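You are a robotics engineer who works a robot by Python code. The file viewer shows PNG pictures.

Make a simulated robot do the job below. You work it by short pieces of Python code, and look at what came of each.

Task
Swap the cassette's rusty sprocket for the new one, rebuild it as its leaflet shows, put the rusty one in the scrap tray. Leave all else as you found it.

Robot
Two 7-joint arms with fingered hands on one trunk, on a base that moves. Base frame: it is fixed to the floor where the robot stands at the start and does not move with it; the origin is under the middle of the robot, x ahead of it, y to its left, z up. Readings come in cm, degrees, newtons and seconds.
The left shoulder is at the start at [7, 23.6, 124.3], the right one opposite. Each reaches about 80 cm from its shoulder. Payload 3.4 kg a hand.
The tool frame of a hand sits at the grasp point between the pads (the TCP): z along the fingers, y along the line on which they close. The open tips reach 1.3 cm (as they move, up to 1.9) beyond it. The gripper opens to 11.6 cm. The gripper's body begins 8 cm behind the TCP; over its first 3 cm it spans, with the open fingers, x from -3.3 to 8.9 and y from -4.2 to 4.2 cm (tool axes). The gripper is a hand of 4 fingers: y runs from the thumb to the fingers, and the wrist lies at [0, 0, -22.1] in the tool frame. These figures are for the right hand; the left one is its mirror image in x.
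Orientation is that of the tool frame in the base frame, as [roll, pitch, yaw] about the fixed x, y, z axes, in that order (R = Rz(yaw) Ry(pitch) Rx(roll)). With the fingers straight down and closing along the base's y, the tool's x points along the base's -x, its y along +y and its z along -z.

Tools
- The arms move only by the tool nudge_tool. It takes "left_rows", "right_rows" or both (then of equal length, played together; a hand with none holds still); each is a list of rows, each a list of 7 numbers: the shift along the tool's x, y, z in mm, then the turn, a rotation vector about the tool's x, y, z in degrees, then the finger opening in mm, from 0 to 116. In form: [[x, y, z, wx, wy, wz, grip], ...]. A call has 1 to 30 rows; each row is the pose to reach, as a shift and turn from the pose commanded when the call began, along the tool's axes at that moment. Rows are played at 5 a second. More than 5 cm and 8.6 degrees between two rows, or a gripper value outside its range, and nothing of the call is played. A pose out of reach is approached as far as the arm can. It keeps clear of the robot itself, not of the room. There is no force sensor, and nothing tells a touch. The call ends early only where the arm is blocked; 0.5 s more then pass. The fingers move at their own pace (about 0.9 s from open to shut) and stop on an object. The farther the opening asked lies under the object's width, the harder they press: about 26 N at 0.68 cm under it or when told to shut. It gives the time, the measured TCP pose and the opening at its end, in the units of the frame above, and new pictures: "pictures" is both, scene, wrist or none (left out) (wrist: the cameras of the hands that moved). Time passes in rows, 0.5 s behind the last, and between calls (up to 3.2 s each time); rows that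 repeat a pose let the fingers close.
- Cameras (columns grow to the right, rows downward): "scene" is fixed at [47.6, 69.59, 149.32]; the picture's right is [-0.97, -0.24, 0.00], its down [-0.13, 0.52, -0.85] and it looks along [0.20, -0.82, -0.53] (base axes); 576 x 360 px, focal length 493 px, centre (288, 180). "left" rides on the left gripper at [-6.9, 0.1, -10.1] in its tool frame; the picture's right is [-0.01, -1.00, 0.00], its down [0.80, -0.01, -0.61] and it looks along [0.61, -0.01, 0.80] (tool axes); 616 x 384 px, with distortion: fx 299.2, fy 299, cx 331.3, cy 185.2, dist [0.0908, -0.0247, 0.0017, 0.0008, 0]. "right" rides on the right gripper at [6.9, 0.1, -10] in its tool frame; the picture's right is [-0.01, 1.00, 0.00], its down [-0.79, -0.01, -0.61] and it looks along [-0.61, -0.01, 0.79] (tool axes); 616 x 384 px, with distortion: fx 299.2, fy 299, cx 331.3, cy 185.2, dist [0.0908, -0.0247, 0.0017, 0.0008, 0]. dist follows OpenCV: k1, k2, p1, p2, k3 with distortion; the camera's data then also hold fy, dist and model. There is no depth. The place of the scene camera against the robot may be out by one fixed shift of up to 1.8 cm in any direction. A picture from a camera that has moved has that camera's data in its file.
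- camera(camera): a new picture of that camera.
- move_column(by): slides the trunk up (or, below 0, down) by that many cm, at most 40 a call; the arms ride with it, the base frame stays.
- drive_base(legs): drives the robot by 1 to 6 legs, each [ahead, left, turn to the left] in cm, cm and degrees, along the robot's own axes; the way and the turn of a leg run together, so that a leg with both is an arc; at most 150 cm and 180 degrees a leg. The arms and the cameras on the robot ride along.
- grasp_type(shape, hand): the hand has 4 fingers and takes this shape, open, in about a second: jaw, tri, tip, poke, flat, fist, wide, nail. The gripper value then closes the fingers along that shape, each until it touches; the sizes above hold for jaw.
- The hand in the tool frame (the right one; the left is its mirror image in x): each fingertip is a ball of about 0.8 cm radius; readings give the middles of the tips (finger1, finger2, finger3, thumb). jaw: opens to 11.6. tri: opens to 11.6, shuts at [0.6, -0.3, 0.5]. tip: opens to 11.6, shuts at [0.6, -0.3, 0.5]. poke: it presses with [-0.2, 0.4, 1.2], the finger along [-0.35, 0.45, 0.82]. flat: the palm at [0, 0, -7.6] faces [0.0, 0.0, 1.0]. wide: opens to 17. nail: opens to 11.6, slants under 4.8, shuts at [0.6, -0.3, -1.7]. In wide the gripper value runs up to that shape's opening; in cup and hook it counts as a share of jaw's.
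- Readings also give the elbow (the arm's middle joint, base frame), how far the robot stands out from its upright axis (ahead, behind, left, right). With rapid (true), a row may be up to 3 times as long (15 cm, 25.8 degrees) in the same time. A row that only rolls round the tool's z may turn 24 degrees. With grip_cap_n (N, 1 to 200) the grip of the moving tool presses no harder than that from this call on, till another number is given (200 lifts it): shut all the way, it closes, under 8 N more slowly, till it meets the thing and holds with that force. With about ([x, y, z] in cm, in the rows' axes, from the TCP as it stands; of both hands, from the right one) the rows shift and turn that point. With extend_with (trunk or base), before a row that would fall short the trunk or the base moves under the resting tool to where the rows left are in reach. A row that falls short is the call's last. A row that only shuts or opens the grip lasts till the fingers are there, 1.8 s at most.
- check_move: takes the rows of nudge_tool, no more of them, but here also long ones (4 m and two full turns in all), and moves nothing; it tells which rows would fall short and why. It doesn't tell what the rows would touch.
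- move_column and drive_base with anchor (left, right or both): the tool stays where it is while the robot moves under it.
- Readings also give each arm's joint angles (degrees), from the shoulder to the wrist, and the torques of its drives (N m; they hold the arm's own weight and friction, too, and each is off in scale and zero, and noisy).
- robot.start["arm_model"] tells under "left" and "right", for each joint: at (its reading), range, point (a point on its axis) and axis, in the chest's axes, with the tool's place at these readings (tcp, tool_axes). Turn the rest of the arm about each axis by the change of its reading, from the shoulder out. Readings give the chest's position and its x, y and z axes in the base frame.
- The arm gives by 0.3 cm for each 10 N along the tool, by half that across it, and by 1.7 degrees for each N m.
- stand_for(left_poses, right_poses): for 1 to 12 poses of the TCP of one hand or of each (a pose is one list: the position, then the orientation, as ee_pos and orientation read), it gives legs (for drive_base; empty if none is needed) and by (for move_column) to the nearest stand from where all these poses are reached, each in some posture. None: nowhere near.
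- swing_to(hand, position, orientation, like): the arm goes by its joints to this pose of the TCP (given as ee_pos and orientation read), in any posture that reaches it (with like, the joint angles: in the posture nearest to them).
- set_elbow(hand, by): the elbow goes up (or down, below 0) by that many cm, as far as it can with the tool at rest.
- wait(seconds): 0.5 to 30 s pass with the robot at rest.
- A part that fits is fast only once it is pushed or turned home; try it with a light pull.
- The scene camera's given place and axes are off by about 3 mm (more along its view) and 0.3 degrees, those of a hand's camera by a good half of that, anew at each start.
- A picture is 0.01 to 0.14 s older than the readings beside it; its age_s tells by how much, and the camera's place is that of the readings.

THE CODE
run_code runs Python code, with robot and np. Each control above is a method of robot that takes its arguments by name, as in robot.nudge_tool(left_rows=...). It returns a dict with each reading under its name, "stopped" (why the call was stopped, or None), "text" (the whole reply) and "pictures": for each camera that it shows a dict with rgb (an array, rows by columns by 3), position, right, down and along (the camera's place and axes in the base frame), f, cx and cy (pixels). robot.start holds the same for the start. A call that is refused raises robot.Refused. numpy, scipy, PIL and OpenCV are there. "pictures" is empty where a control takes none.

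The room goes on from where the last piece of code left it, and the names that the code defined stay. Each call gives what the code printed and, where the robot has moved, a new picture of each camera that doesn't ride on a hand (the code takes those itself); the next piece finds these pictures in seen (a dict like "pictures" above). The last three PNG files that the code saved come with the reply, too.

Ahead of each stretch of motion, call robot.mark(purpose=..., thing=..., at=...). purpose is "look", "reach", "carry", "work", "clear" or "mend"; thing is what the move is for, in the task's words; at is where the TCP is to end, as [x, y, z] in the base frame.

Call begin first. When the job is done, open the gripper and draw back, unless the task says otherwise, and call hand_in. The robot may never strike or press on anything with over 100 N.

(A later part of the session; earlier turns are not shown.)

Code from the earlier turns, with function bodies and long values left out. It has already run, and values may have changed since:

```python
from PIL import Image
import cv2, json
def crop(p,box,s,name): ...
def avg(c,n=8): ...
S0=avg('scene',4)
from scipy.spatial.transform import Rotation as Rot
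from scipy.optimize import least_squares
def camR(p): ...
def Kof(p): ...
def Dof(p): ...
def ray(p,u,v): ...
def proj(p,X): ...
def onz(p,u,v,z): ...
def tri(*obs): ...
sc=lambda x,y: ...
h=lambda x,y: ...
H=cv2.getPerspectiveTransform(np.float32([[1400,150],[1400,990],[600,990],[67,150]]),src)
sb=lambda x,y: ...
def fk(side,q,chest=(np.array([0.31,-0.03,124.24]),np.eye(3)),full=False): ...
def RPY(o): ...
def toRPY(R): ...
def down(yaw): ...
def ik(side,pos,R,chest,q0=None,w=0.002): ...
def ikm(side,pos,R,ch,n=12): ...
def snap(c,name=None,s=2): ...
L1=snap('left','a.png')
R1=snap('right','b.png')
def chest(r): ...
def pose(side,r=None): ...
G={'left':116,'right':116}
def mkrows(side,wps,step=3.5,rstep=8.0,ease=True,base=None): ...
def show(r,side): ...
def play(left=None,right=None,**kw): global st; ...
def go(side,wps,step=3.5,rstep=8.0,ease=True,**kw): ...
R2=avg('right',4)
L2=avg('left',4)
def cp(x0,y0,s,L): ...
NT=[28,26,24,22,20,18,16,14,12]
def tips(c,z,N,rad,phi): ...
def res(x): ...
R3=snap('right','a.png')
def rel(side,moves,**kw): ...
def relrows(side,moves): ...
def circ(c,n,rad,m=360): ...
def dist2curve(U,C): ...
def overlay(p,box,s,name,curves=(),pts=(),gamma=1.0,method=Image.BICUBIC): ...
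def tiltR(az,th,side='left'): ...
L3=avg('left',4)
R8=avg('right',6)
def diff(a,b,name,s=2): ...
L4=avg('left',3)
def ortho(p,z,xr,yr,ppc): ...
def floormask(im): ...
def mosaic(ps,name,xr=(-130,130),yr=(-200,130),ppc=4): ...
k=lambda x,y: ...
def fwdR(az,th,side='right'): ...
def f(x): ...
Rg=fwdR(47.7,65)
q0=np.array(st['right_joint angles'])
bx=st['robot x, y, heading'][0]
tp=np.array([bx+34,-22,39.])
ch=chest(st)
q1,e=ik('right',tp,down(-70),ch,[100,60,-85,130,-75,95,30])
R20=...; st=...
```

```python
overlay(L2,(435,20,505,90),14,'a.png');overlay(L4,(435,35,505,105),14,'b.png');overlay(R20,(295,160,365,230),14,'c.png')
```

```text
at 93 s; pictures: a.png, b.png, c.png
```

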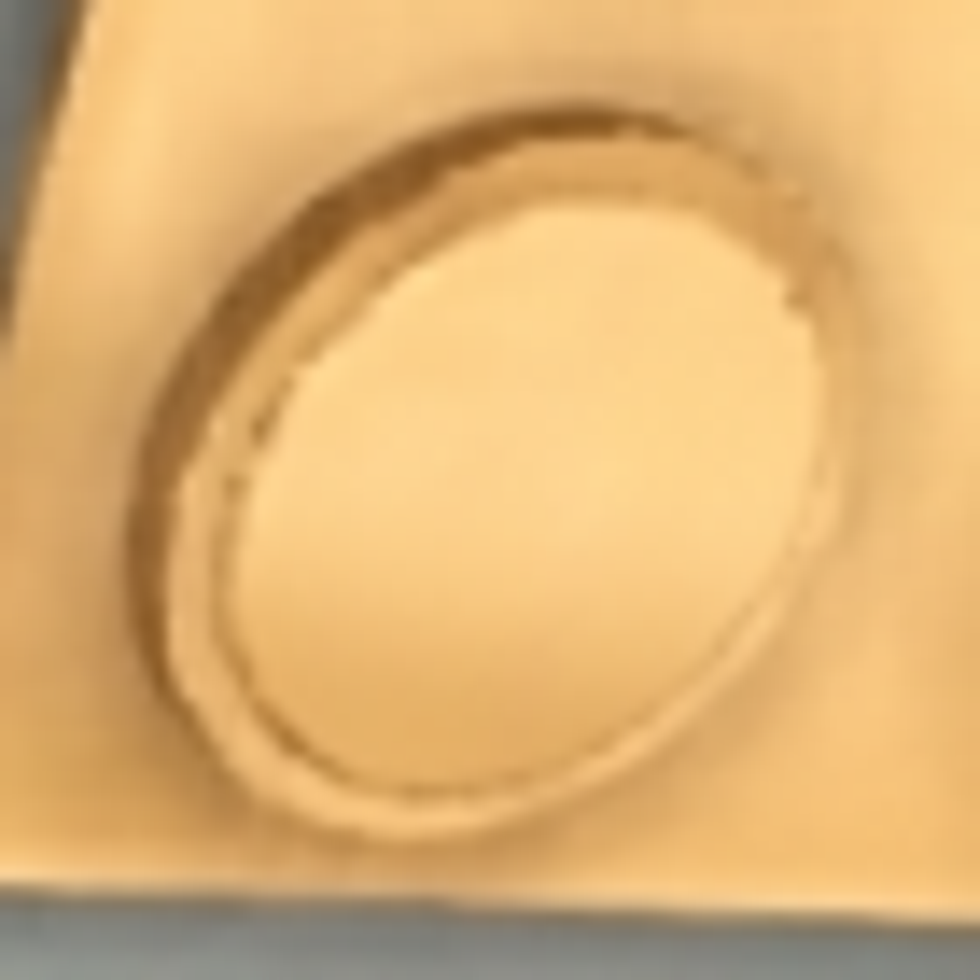

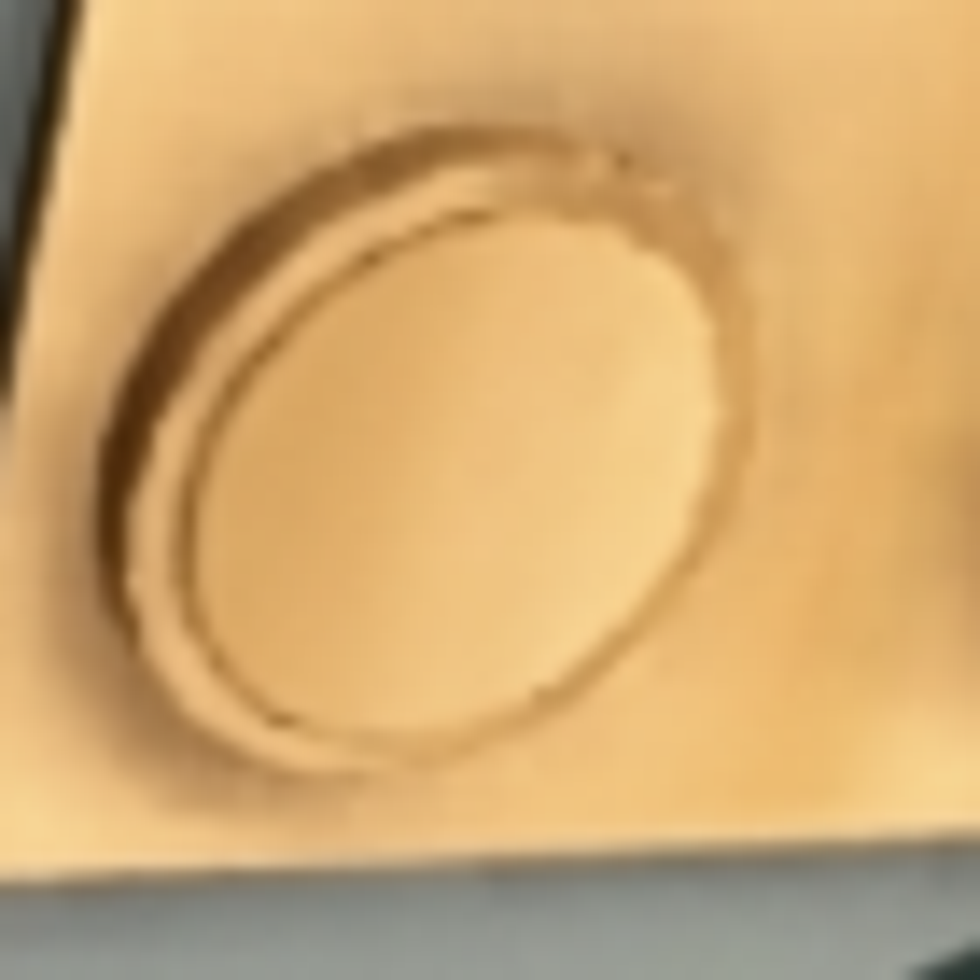

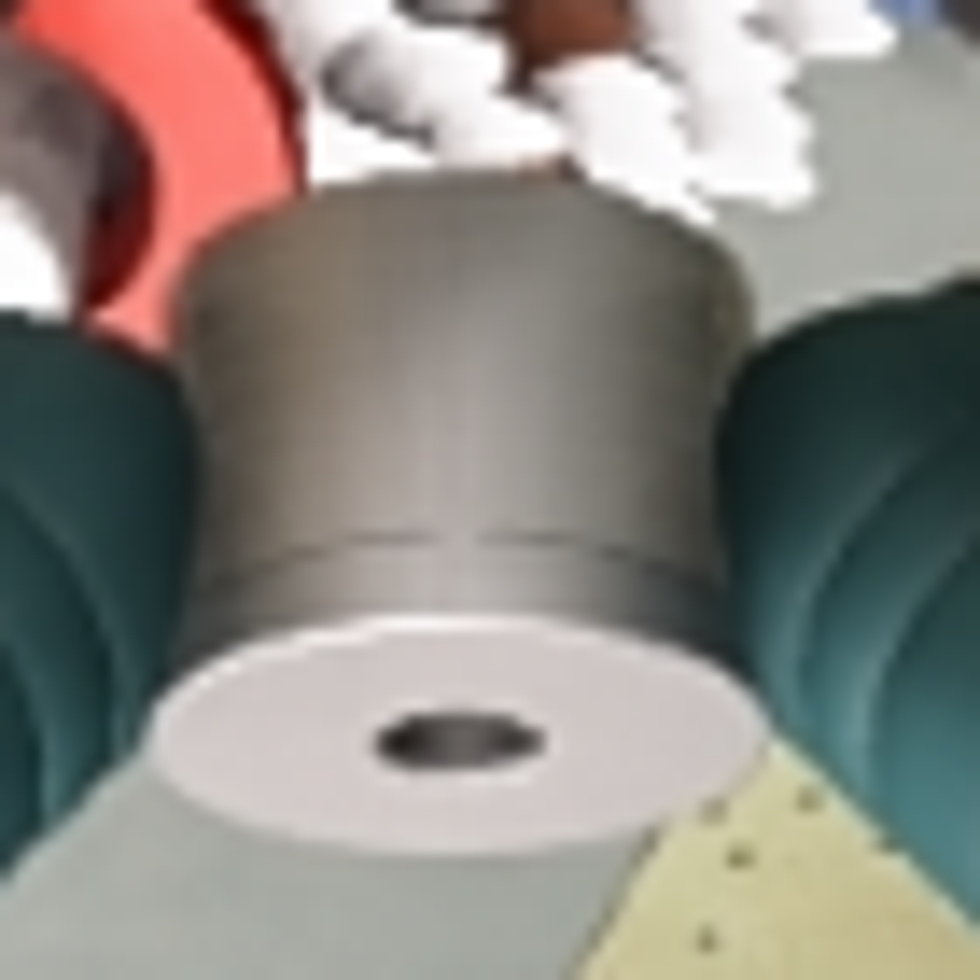

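```python
# pad centres from several views
cL4=cp(435,35,14,[(457,475)])[0];cL2=cp(435,20,14,[(528,498)])[0]
print('pad N0',tri((L4,*cL4),(R2,*h(558,243)),(L1,*h(760,117)),(S0,*sb(803,237))))
print('pad N3',tri((L2,*cL2),(R2,*h(574,444)),(L1,*h(457,97)),(S0,*sb(655,571))))
print('pad F0',tri((L4,*k(1338,160)),(R2,*h(466,242)),(R20,*h(371,280)),(S0,*sb(657,210))))
boss=cp(435,20,14,[(600,203),(480,225),(370,300),(280,420),(235,560),(255,680),(330,765),(430,790),(560,768),(680,690),(780,560),(822,410),(800,305),(720,230)])
sh=cp(435,20,14,[(600,137),(450,170),(320,270),(220,410),(168,580),(190,710),(290,810),(420,842),(560,805),(700,710),(810,570)])
bs=cp(435,20,14,[(560,100),(420,130),(290,220),(180,370),(128,540),(145,660)])
def fitc(p,U,z=None,rad=None,x0=None):
    x0=x0 if x0 is not None else np.mean([onz(p,*u,z) for u in U],0)
    def f(x):
        c=[x[0],x[1],z if z is not None else x[2]];r_=rad if rad is not None else x[2]
        return dist2curve(U,proj(p,circ(c,[0,0,1],r_)))
    s=least_squares(f,[x0[0],x0[1],x0[2] if z is None else 2.]);return s.x,round(float(np.std(s.fun)),2)
for z in [87.2,87.0]:print('boss',z,fitc(L2,boss,z))
for z in [87.2,87.0,86.8]:print('shoulder',z,fitc(L2,sh,z))
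for z in [86.4,86.2,86.0]:print('foot',z,fitc(L2,bs,z))
print('R20 screws',onz(R20,*h(583,105),86.6),onz(R20,*h(794,192),86.6))
def tool(p,side='right',r=None):
    P_,R=pose(side,r);q=dict(p);q['position']=R.T@(p['position']-P_)
    for kk in ['right','down','along']:q[kk]=R.T@p[kk]
    return q
T20=tool(R20);print(T20['position'],T20['along'])
near=cp(295,160,14,[(150,735),(200,665),(320,625),(460,612),(600,625),(720,670),(772,740),(710,805),(590,843),(460,853),(330,845),(210,805)])
far=cp(295,160,14,[(175,300),(230,235),(330,188),(460,168),(590,183),(690,228),(748,295)])
def f(x):
    a=np.array([x[3],x[4],1.]);a/=np.linalg.norm(a);c=x[:3]
    return np.r_[dist2curve(near,proj(T20,circ(c-a*.8,a,1.01))),dist2curve(far,proj(T20,circ(c+a*.8,a,1.01)))]
s=least_squares(f,[-1.9,0,.45,.46,0]);print(s.x,np.degrees(np.arctan(s.x[3:])),np.std(s.fun));CAPT=s.x.copy()
```

```text
pad N0 (array([64.07, -5.85, 87.25]), [0.19, 0.03, 0.08, 0.15])
pad N3 (array([64.88, 12.68, 87.22]), [0.17, 0.08, 0.16, 0.07])
pad F0 (array([70.  , -5.9 , 87.39]), [0.09, 0.1, 0.09, 0.04])
boss 87.2 (array([64.87, 12.53,  1.62]), 0.24)
boss 87.0 (array([64.82, 12.44,  1.63]), 0.24)
shoulder 87.2 (array([64.9 , 12.61,  1.93]), 0.23)
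shoulder 87.0 (array([64.85, 12.52,  1.94]), 0.23)
shoulder 86.8 (array([64.8 , 12.44,  1.96]), 0.23)
foot 86.4 (array([64.91, 12.58,  1.96]), 0.18)
foot 86.2 (array([64.86, 12.5 ,  1.98]), 0.18)
foot 86.0 (array([64.81, 12.41,  1.99]), 0.18)
R20 screws [ 59.92 -20.43  86.6 ] [ 46.69 -19.87  86.6 ]
[  6.82   0.01 -10.21] [-0.61 -0.    0.8 ]
[-2.28 -0.24  0.81  0.45  0.  ] [24.07  0.16] 0.20844740007890844
at 93 s; pictures: none, as the robot has not moved
```

```python
Ry=lambda d:Rot.from_euler('y',d,degrees=True).as_matrix()
Rc=down(-90)@Ry(-14);ct=np.array([-2.15,-0.1,0.7])
tgt=np.array([70.05,-5.4,88.25])-Rc@ct;print(tgt)
robot.mark(purpose='carry',thing='end cap',at=tgt.tolist())
rr=mkrows('right',[([66,-13,108],down(-85),0),([70,-8,100],Rc,0),(tgt+[0,0,3],Rc,0)],step=3)
t=robot.check_move(right_rows=rr)['text'];print(t)
if 'short' not in t:
    play(right=rr);R21=avg('right',6)
    overlay(R21,(180,60,480,300),4,'a.png',[circ([70.05,-5.4,87.25],[0,0,1],1.62),circ([64.1,-5.3,87.25],[0,0,1],1.62),circ([70.3,.8,87.25],[0,0,1],1.62)])
```

```text
[69.95 -7.66 88.41]
every row is in reach
right fingertips at the last pose, as now bent (base frame): [[69.3, -9.4, 90.6], [68.5, -5.7, 91.4], [71.5, -5.7, 91.5], [70.5, -9.4, 90.6]]
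right t 96.8 pos [69.88, -7.62, 91.4] ori [179.9, 13.8, -90.2] w 0.3 q [75.6, 29.2, -93.4, 89.9, -95.8, 67.6, 60.3] stopped None
std 6.071986845758774
at 97 s; pictures: scene, a.png
```

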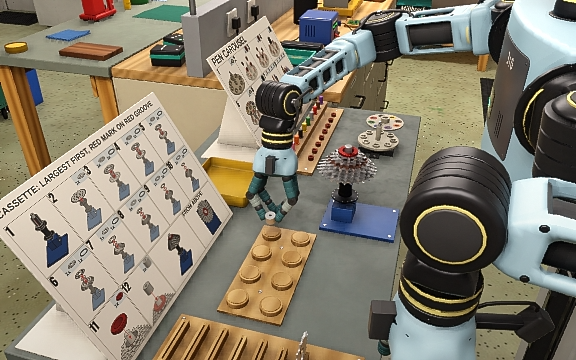

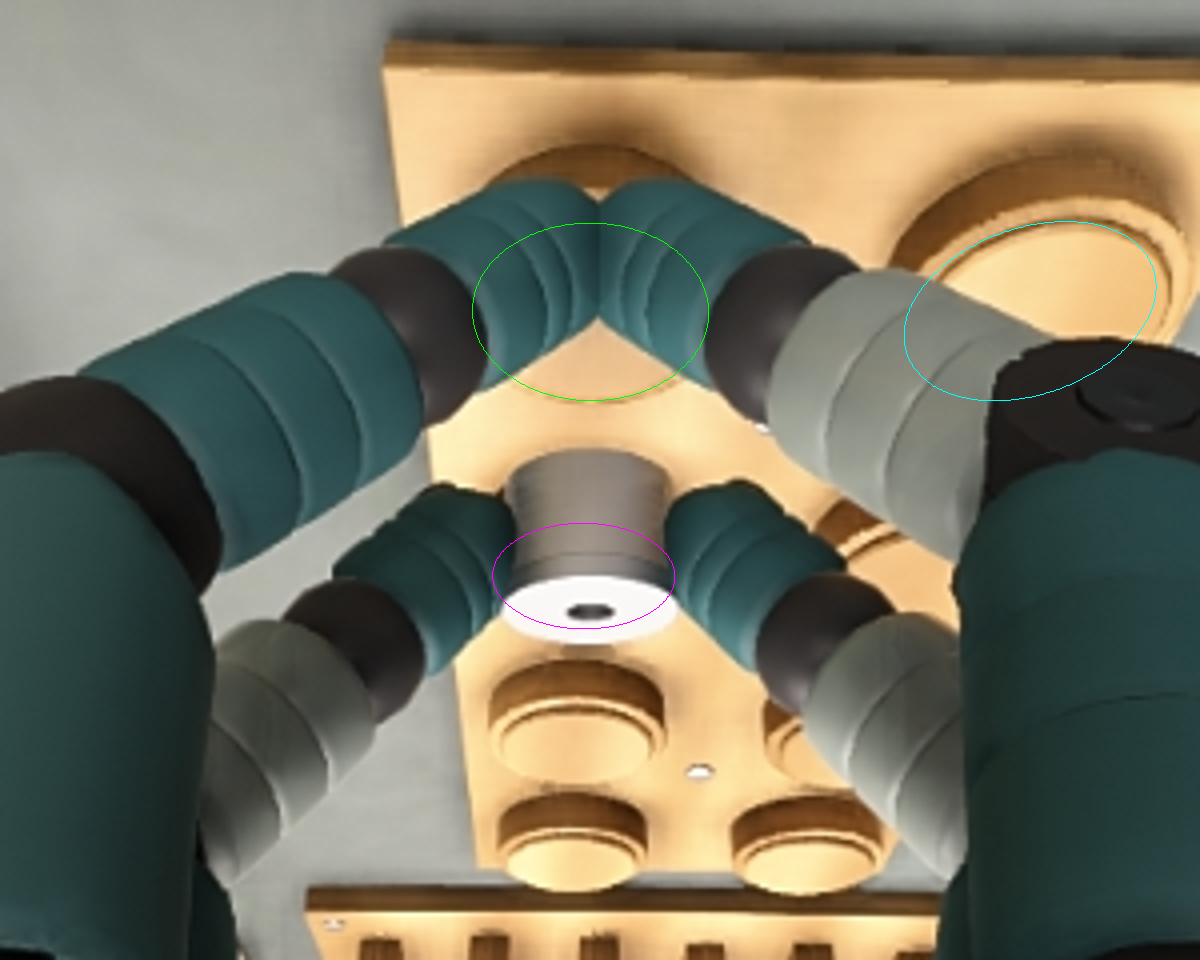

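```python
rel('right',[(0,0,z,0,0) for z in [-.6,-1.5,-2.3,-2.8,-3.0]]);print(st['right_fingertips'])
R22=avg('right',6);overlay(R22,(230,100,430,260),6,'a.png',[circ([69.95,-5.4,87.25],[0,0,1],1.62)])
S12=avg('scene',3);crop(S12,(245,200,305,250),16,'b.png')
```

```text
right t 98.0 pos [69.84, -7.78, 88.71] ori [179.9, 13.9, -90.2] w 0.3 q [72.9, 28.1, -94.5, 86.9, -97.2, 64.8, 58.7] stopped None
[[1.92, 0.72, 0.36], [-1.81, 1.57, 0.48], [-1.91, -1.53, 0.39], [1.95, -0.47, 0.38]]
std 6.448201497355061
std 0.5336220644416695
at 98 s; pictures: scene, a.png, b.png
```

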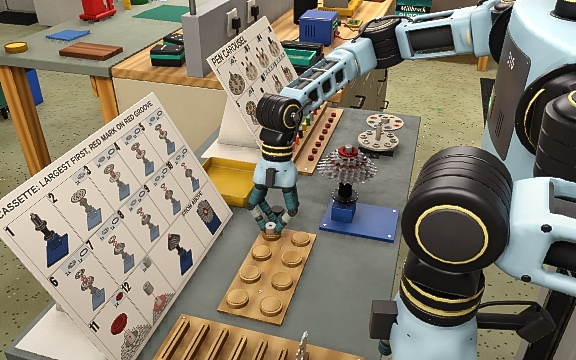

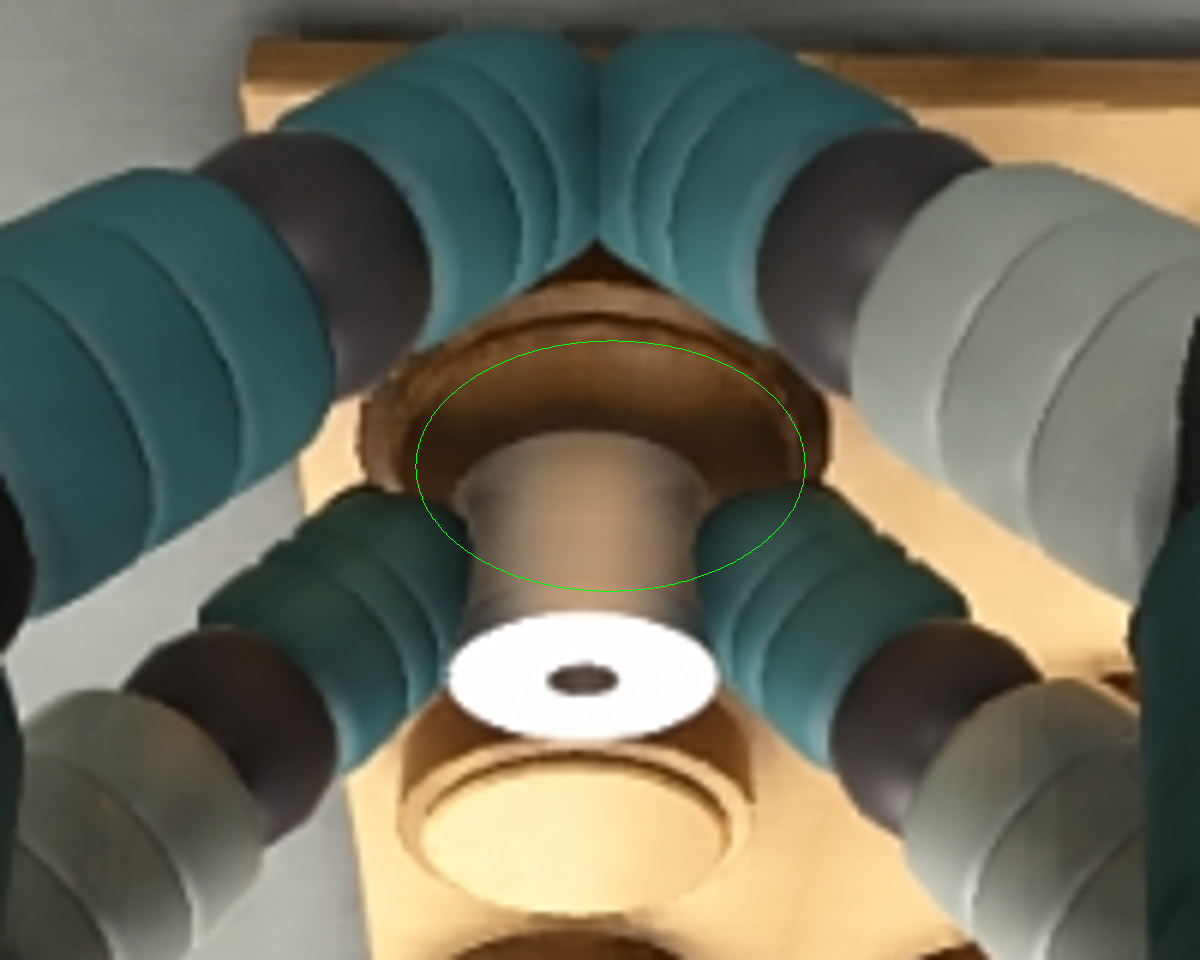

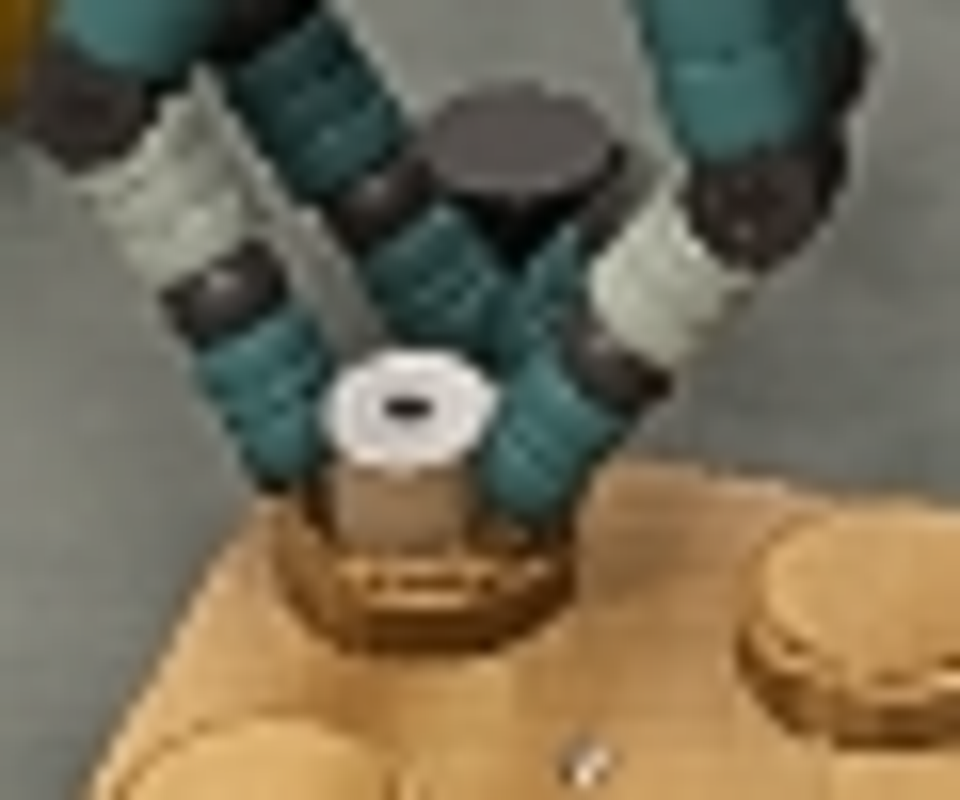

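```python
robot.mark(purpose='clear',thing='end cap',at=[70,-8,93])
rel('right',[(0,0,-.15,0,0),(0,0,-.15,0,14),(0,0,-.15,0,26),(0,0,-.15,0,38),(0,0,-.1,0,42),(0,0,.8,0,44),(0,0,2.5,0,46),(0,0,4.5,0,48)])
R23=avg('right',6);overlay(R23,(230,60,430,220),6,'a.png')
```

```text
right t 101.0 pos [70.01, -7.75, 92.87] ori [179.9, 13.8, -90.2] w 4.74 q [76.7, 29.9, -92.1, 91.1, -95.0, 69.4, 60.6] stopped None
std 9.50416363557459
at 101 s; pictures: scene, a.png
```

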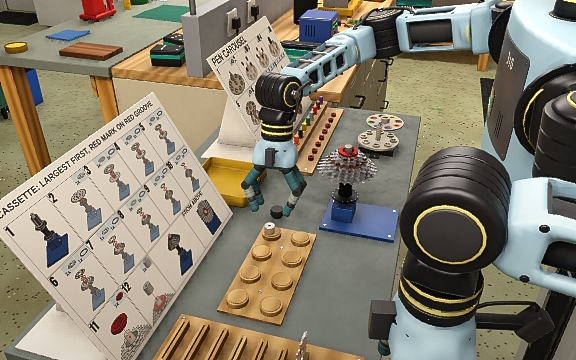

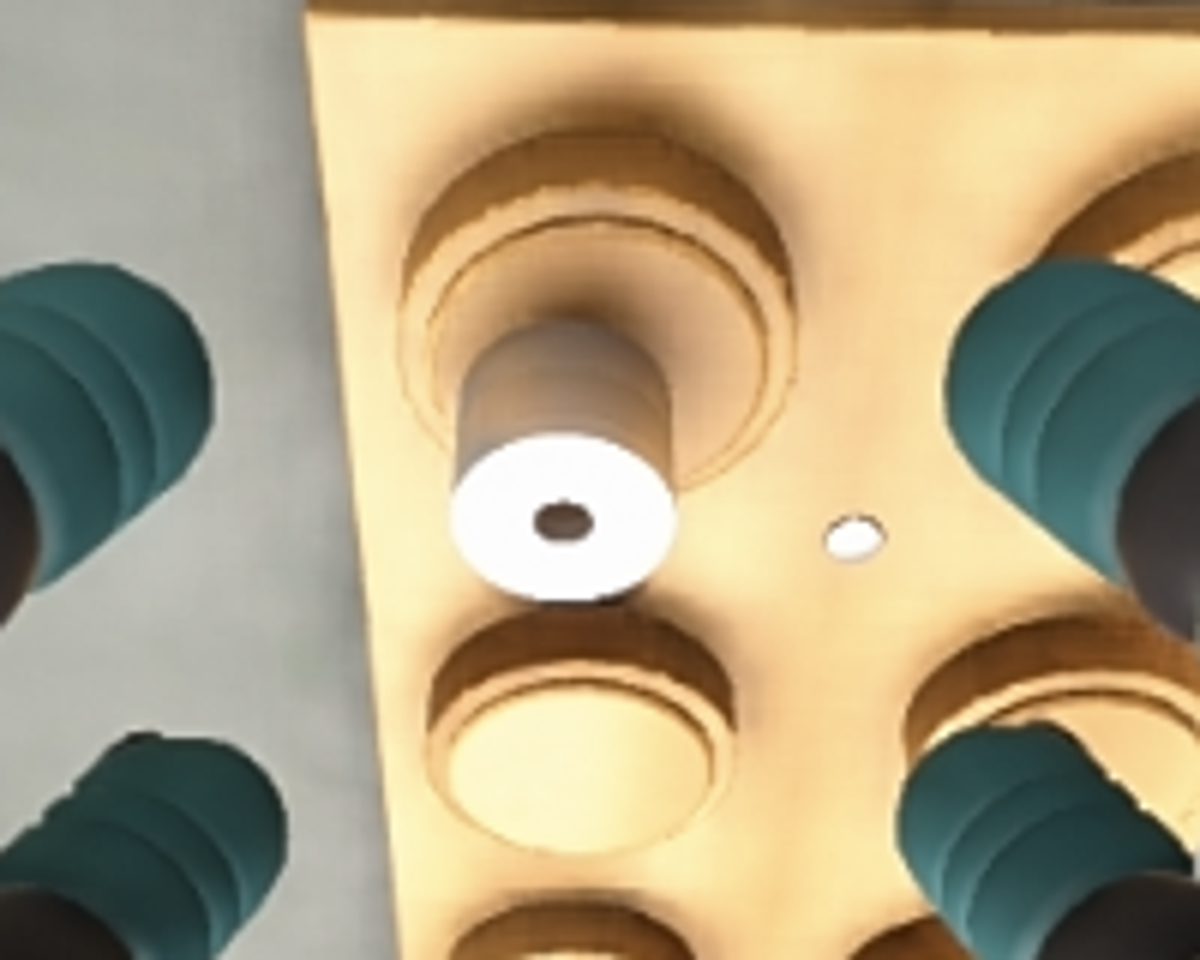

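```python
S13=avg('scene',8)
im=cv2.warpPerspective(S13['rgb'],H@np.array([[.4,0,40],[0,.4,690],[0,0,1]]),(1500,850),flags=cv2.INTER_LANCZOS4|cv2.WARP_INVERSE_MAP);Image.fromarray(im).save('a.png')
im=Image.fromarray(R20['rgb']).crop((0,200,110,320)).resize((1100,1200),Image.BICUBIC).rotate(90,expand=True);im.save('b.png')
im=Image.fromarray(R1['rgb']).crop((195,205,265,285)).resize((840,960),Image.BICUBIC).rotate(180);im.save('c.png')
```

```text
std 0.6848825107719998
at 101 s; pictures: a.png, b.png, c.png
```

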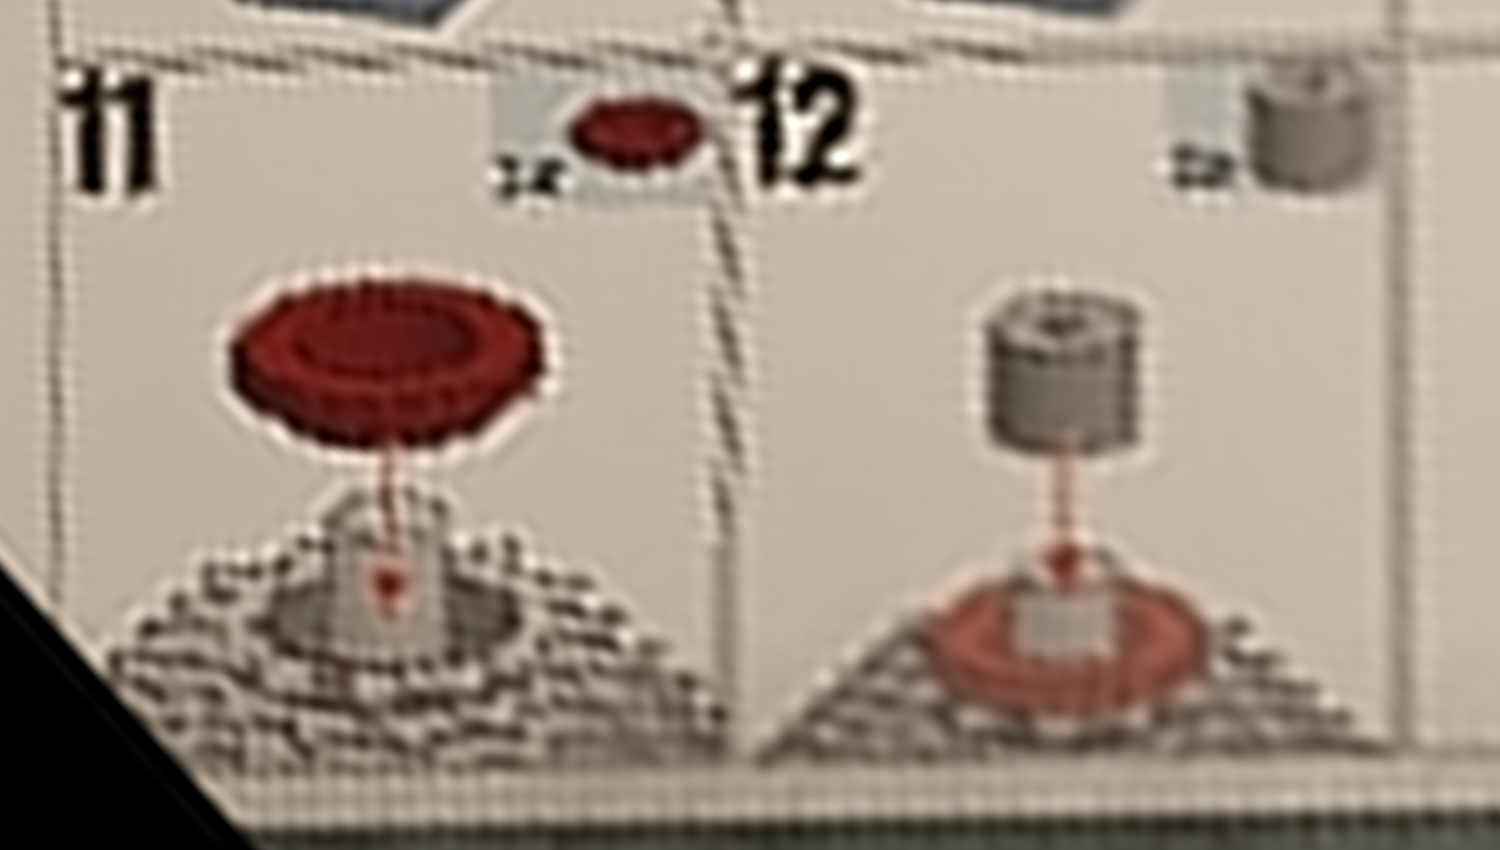

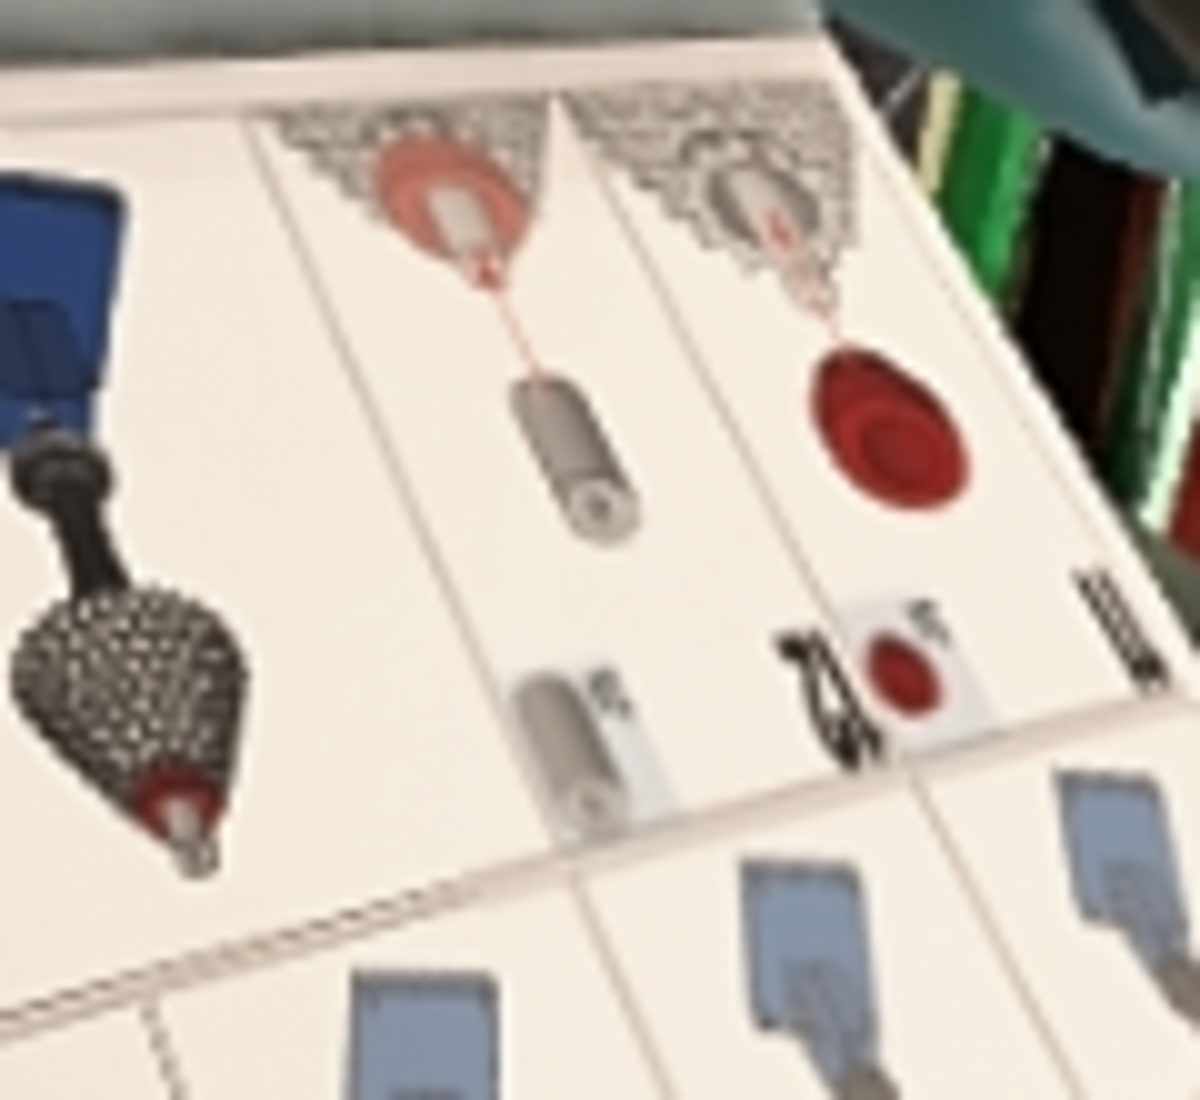

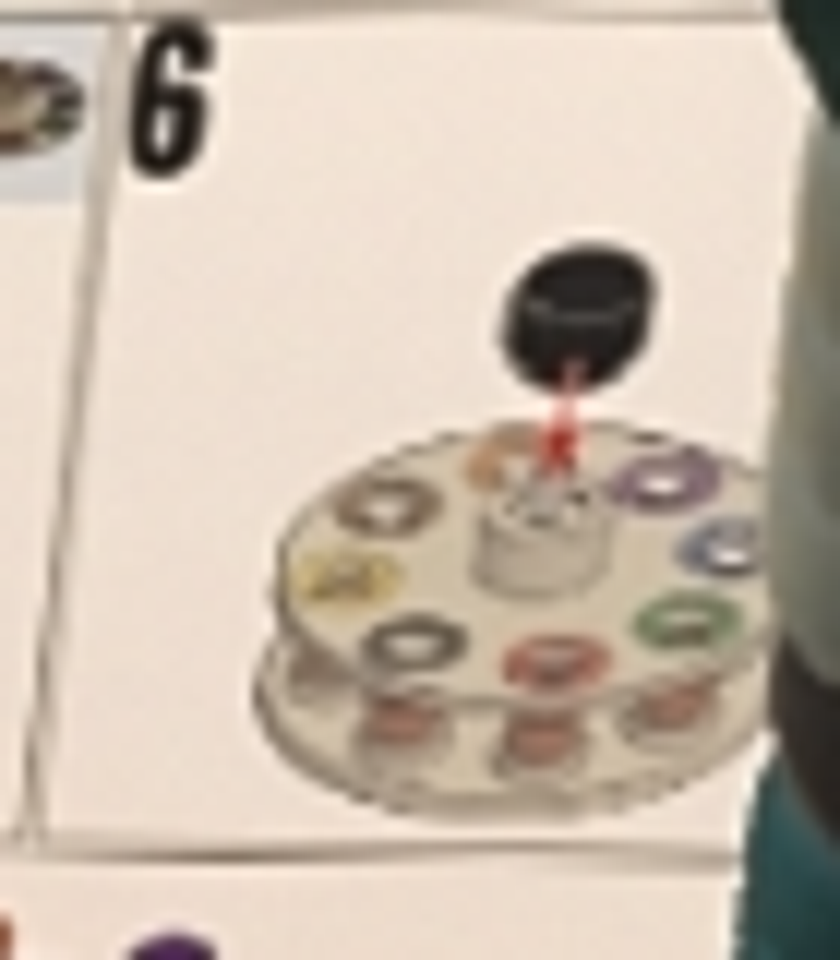

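```python
AX=np.array([57.05,-15.6])
robot.mark(purpose='reach',thing='lockring',at=[*AX,103])
go('right',[([69.5,-9,101],down(-90),60),([64,-13,109],down(-90),90),([*AX,109],down(-90),116)],step=3.2)
R24=avg('right',6)
st=robot.grasp_type(shape='nail',hand='right');G['right']=116;print(st['right_fingertips'])
go('right',[([*AX,108],down(-90),70),([*AX,106.5],down(-90),44)],step=.8)
print(st['right_fingertips'])
R25=avg('right',6);overlay(R25,(0,0,616,384),2,'a.png',[circ([*AX,102.1],[0,0,1],1.96)])
S14=avg('scene',3);crop(S14,(315,110,385,170),14,'b.png')
```

```text
right t 103.8 pos [57.12, -15.68, 109.15] ori [-179.9, 0.2, -89.8] w 11.59 q [97.8, 47.0, -85.1, 127.6, -79.4, 94.9, 81.0] stopped None
std 3.2414027728425197
[[1.97, 6.57, 0.54], [-1.87, 6.67, 0.44], [-1.94, -6.54, 0.44], [1.96, -6.55, 0.5]]
right t 106.2 pos [56.81, -15.63, 106.39] ori [179.9, 0.1, -90.1] w 4.48 q [95.0, 47.2, -87.6, 128.6, -83.5, 92.5, 81.9] stopped None
[[1.9, 2.72, -1.33], [-1.97, 2.85, -1.35], [-1.95, -2.63, -1.42], [1.96, -2.74, -1.48]]
std 5.355961782913874
std 0.5338643786517213
at 106 s; pictures: scene, a.png, b.png
```

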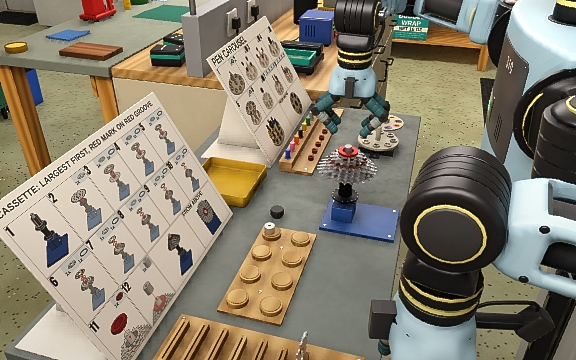

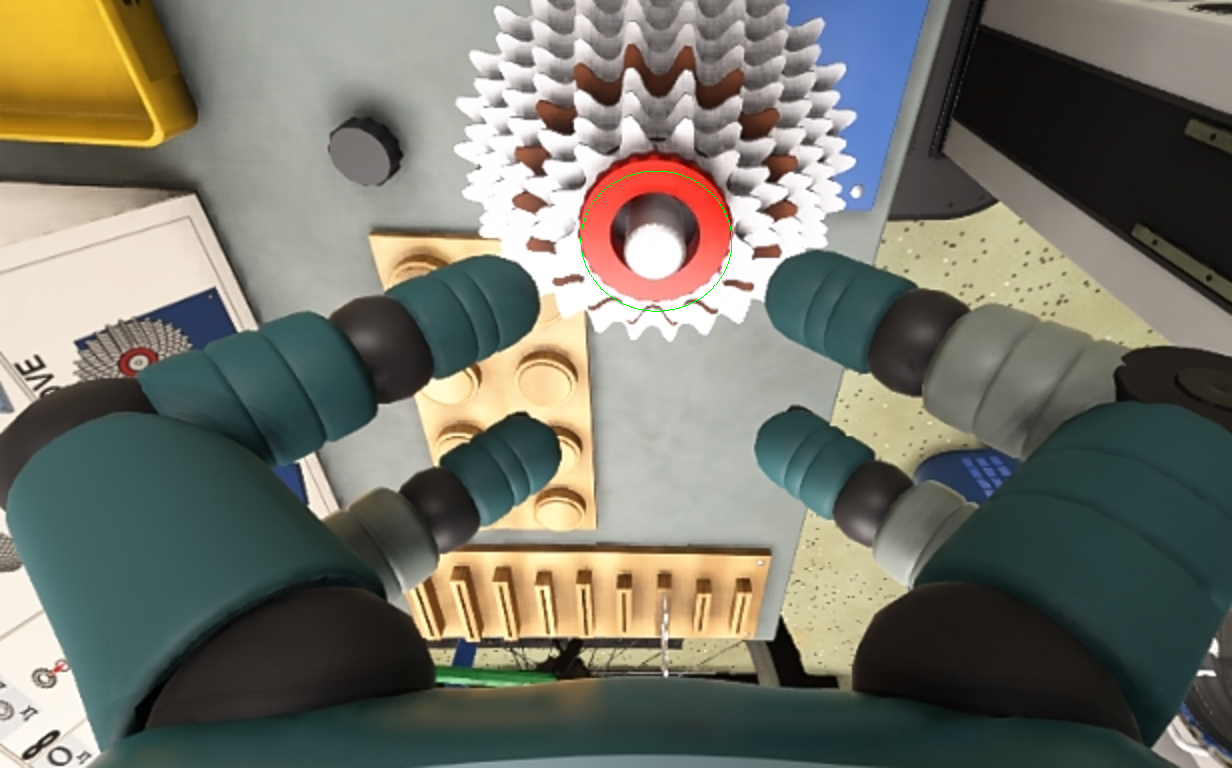

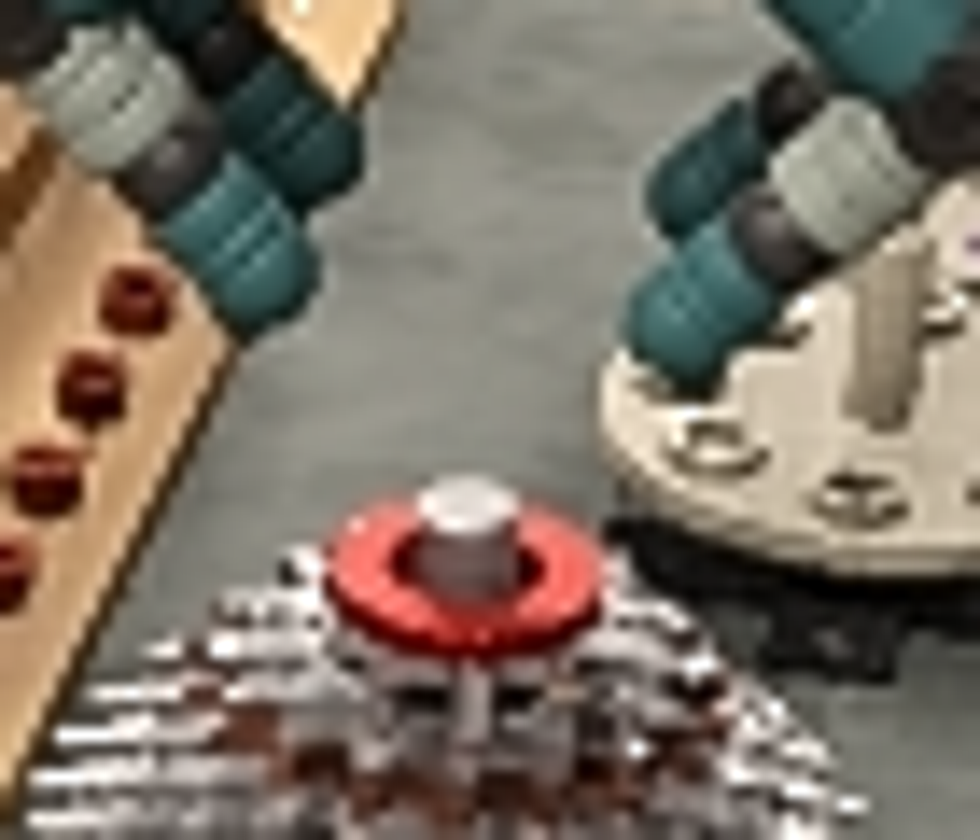

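```python
from scipy.ndimage import map_coordinates,gaussian_filter
def fit_edges(p,model,x0,chan,win=(4,2.5,1.5,1.2),thr=4,prior=None,verbose=False):
    """model(x)->(P,N): 3D edge points and 3D normals pointing to the side where chan is LOWER"""
    I=gaussian_filter(chan,.5);x=np.array(x0,float)
    for w in win:
        P_,N=model(x);U=proj(p,P_);n=proj(p,P_+N*.02)-U;n/=np.linalg.norm(n,axis=1)[:,None]
        t=np.arange(-w,w+.01,.1);S=U[:,None,:]+t[None,:,None]*n[:,None,:]
        f=lambda S:map_coordinates(I,[S[...,1],S[...,0]],order=3,mode='nearest')
        g=f(S-.5*n[:,None,:])-f(S+.5*n[:,None,:]);i=g.argmax(1);gm=g.max(1)
        ok=(gm>thr)&(i>0)&(i<len(t)-1)&(U[:,1]>2);E=U+t[i][:,None]*n
        def r(x):
            d=((proj(p,model(x)[0])-E)*n).sum(1)[ok]
            return d if prior is None else np.r_[d,prior(x)]
        s=least_squares(r,x,loss='cauchy',f_scale=.35);x=s.x
    d=s.fun[:ok.sum()]
    return x,(int(ok.sum()),len(ok),round(float(np.median(np.abs(d))),2))
def arc(c,rad,a0,a1,n,sgn=1):
    a=np.radians(np.linspace(a0,a1,n));N=np.c_[np.cos(a),np.sin(a),0*a];return np.array(c)+rad*N,N*sgn
def redch(p): a=p['rgb'].astype(float);return a[...,0]-(a[...,1]+a[...,2])/2
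def cat(*L): return np.vstack([l[0] for l in L]),np.vstack([l[1] for l in L])
for nm,p in [('R2',R2),('R3',R3),('R8',R8),('R24',R24),('R25',R25)]:
    y0=-16.1 if nm in('R2','R3','R8') else -15.8
    x0=57.2 if nm=='R8' else 57.05
    m=lambda x:cat(arc([x[0],x[1],102.1],x[2],-20,200,80),arc([x[0],x[1],102.1],x[3],-190,10,50,-1))
    print(nm,fit_edges(p,m,[x0,y0,1.95,1.13],redch(p),thr=15))
overlay(R25,(260,40,400,180),7,'a.png',gamma=1.5)
overlay(L3,(280,145,385,215),12,'b.png',[circ([57.05,-16.08,102.1],[0,0,1],1.96),circ([57.05,-16.08,101.62],[0,0,1],1.96),circ([57.05,-16.08,103.3],[0,0,1],.74)],[tips([57.05,-16.08],98.21+k_*.425,NT[k_],.205*NT[k_]+.24,87.5) for k_ in (8,7,6,5)])
```

```text
R2 (array([ 57.06, -16.02,   1.96,   1.13]), (130, 130, 0.1))
R3 (array([ 57.05, -15.94,   1.94,   1.14]), (130, 130, 0.1))
R8 (array([ 57.04, -16.02,   1.92,   1.13]), (99, 130, 0.1))
R24 (array([ 57.08, -15.84,   1.96,   1.13]), (130, 130, 0.12))
R25 (array([ 57.08, -15.9 ,   1.95,   1.14]), (130, 130, 0.2))
at 106 s; pictures: a.png, b.png
```

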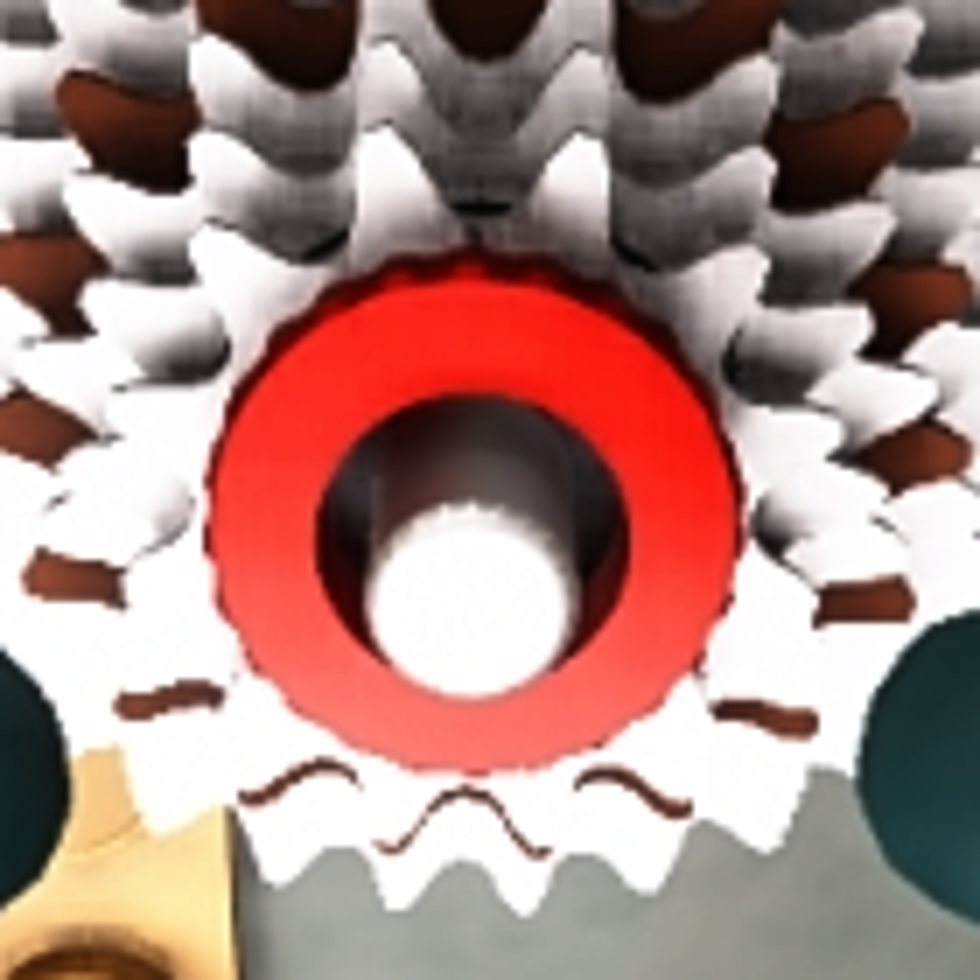

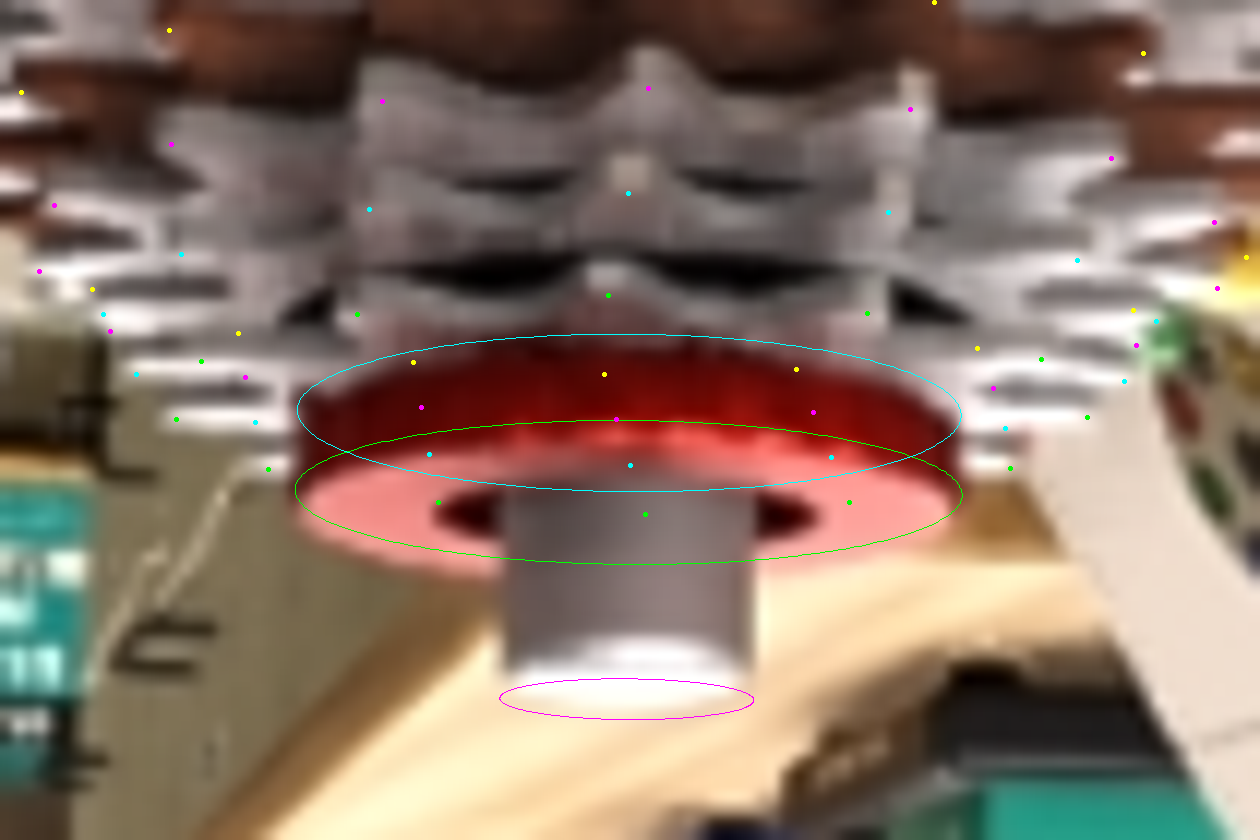

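```python
AX=np.array([57.08,-15.92])
st=robot.grasp_type(shape='jaw',hand='right');G['right']=116
go('right',[([*AX,105.6],down(-90),50,.4),([*AX,104.6],down(-90),36,.7),([*AX,103.15],down(-90),36,.7)],step=.7)
print(st['right_fingertips'])
def ring(p,x0=None,a=(-20,200),rad=(1.96,1.13)):
    x0=x0 if x0 is not None else [*AX,102.22]
    az=np.degrees(np.arctan2(p['along'][1],p['along'][0]))-90
    m=lambda x:cat(arc(x,rad[0],az+a[0],az+a[1],80),arc(x,rad[1],az-190,az+10,50,-1))
    return fit_edges(p,m,x0,redch(p),thr=15)
R26=avg('right',6);x,q_=ring(R26);p,R=pose('right');print(x,q_,'tool',R.T@(x-p))
T=[p+R@np.array(t) for t in st['right_fingertips']]
overlay(R26,(220,80,440,260),5.5,'a.png',[circ(x,[0,0,1],1.96)],[T])
```

```text
right t 109.0 pos [57.21, -15.95, 103.2] ori [179.9, 0.1, -90.1] w 3.6 q [91.5, 47.9, -90.6, 128.8, -88.9, 89.7, 81.1] stopped None
[[1.92, 2.73, 0.44], [-1.86, 2.68, 0.48], [-1.86, -2.58, 0.45], [1.85, -2.58, 0.5]]
std 4.423747445169806
[ 57.03 -16.05 102.12] (129, 130, 0.2) tool [0.1  0.18 1.08]
at 109 s; pictures: scene, a.png
```

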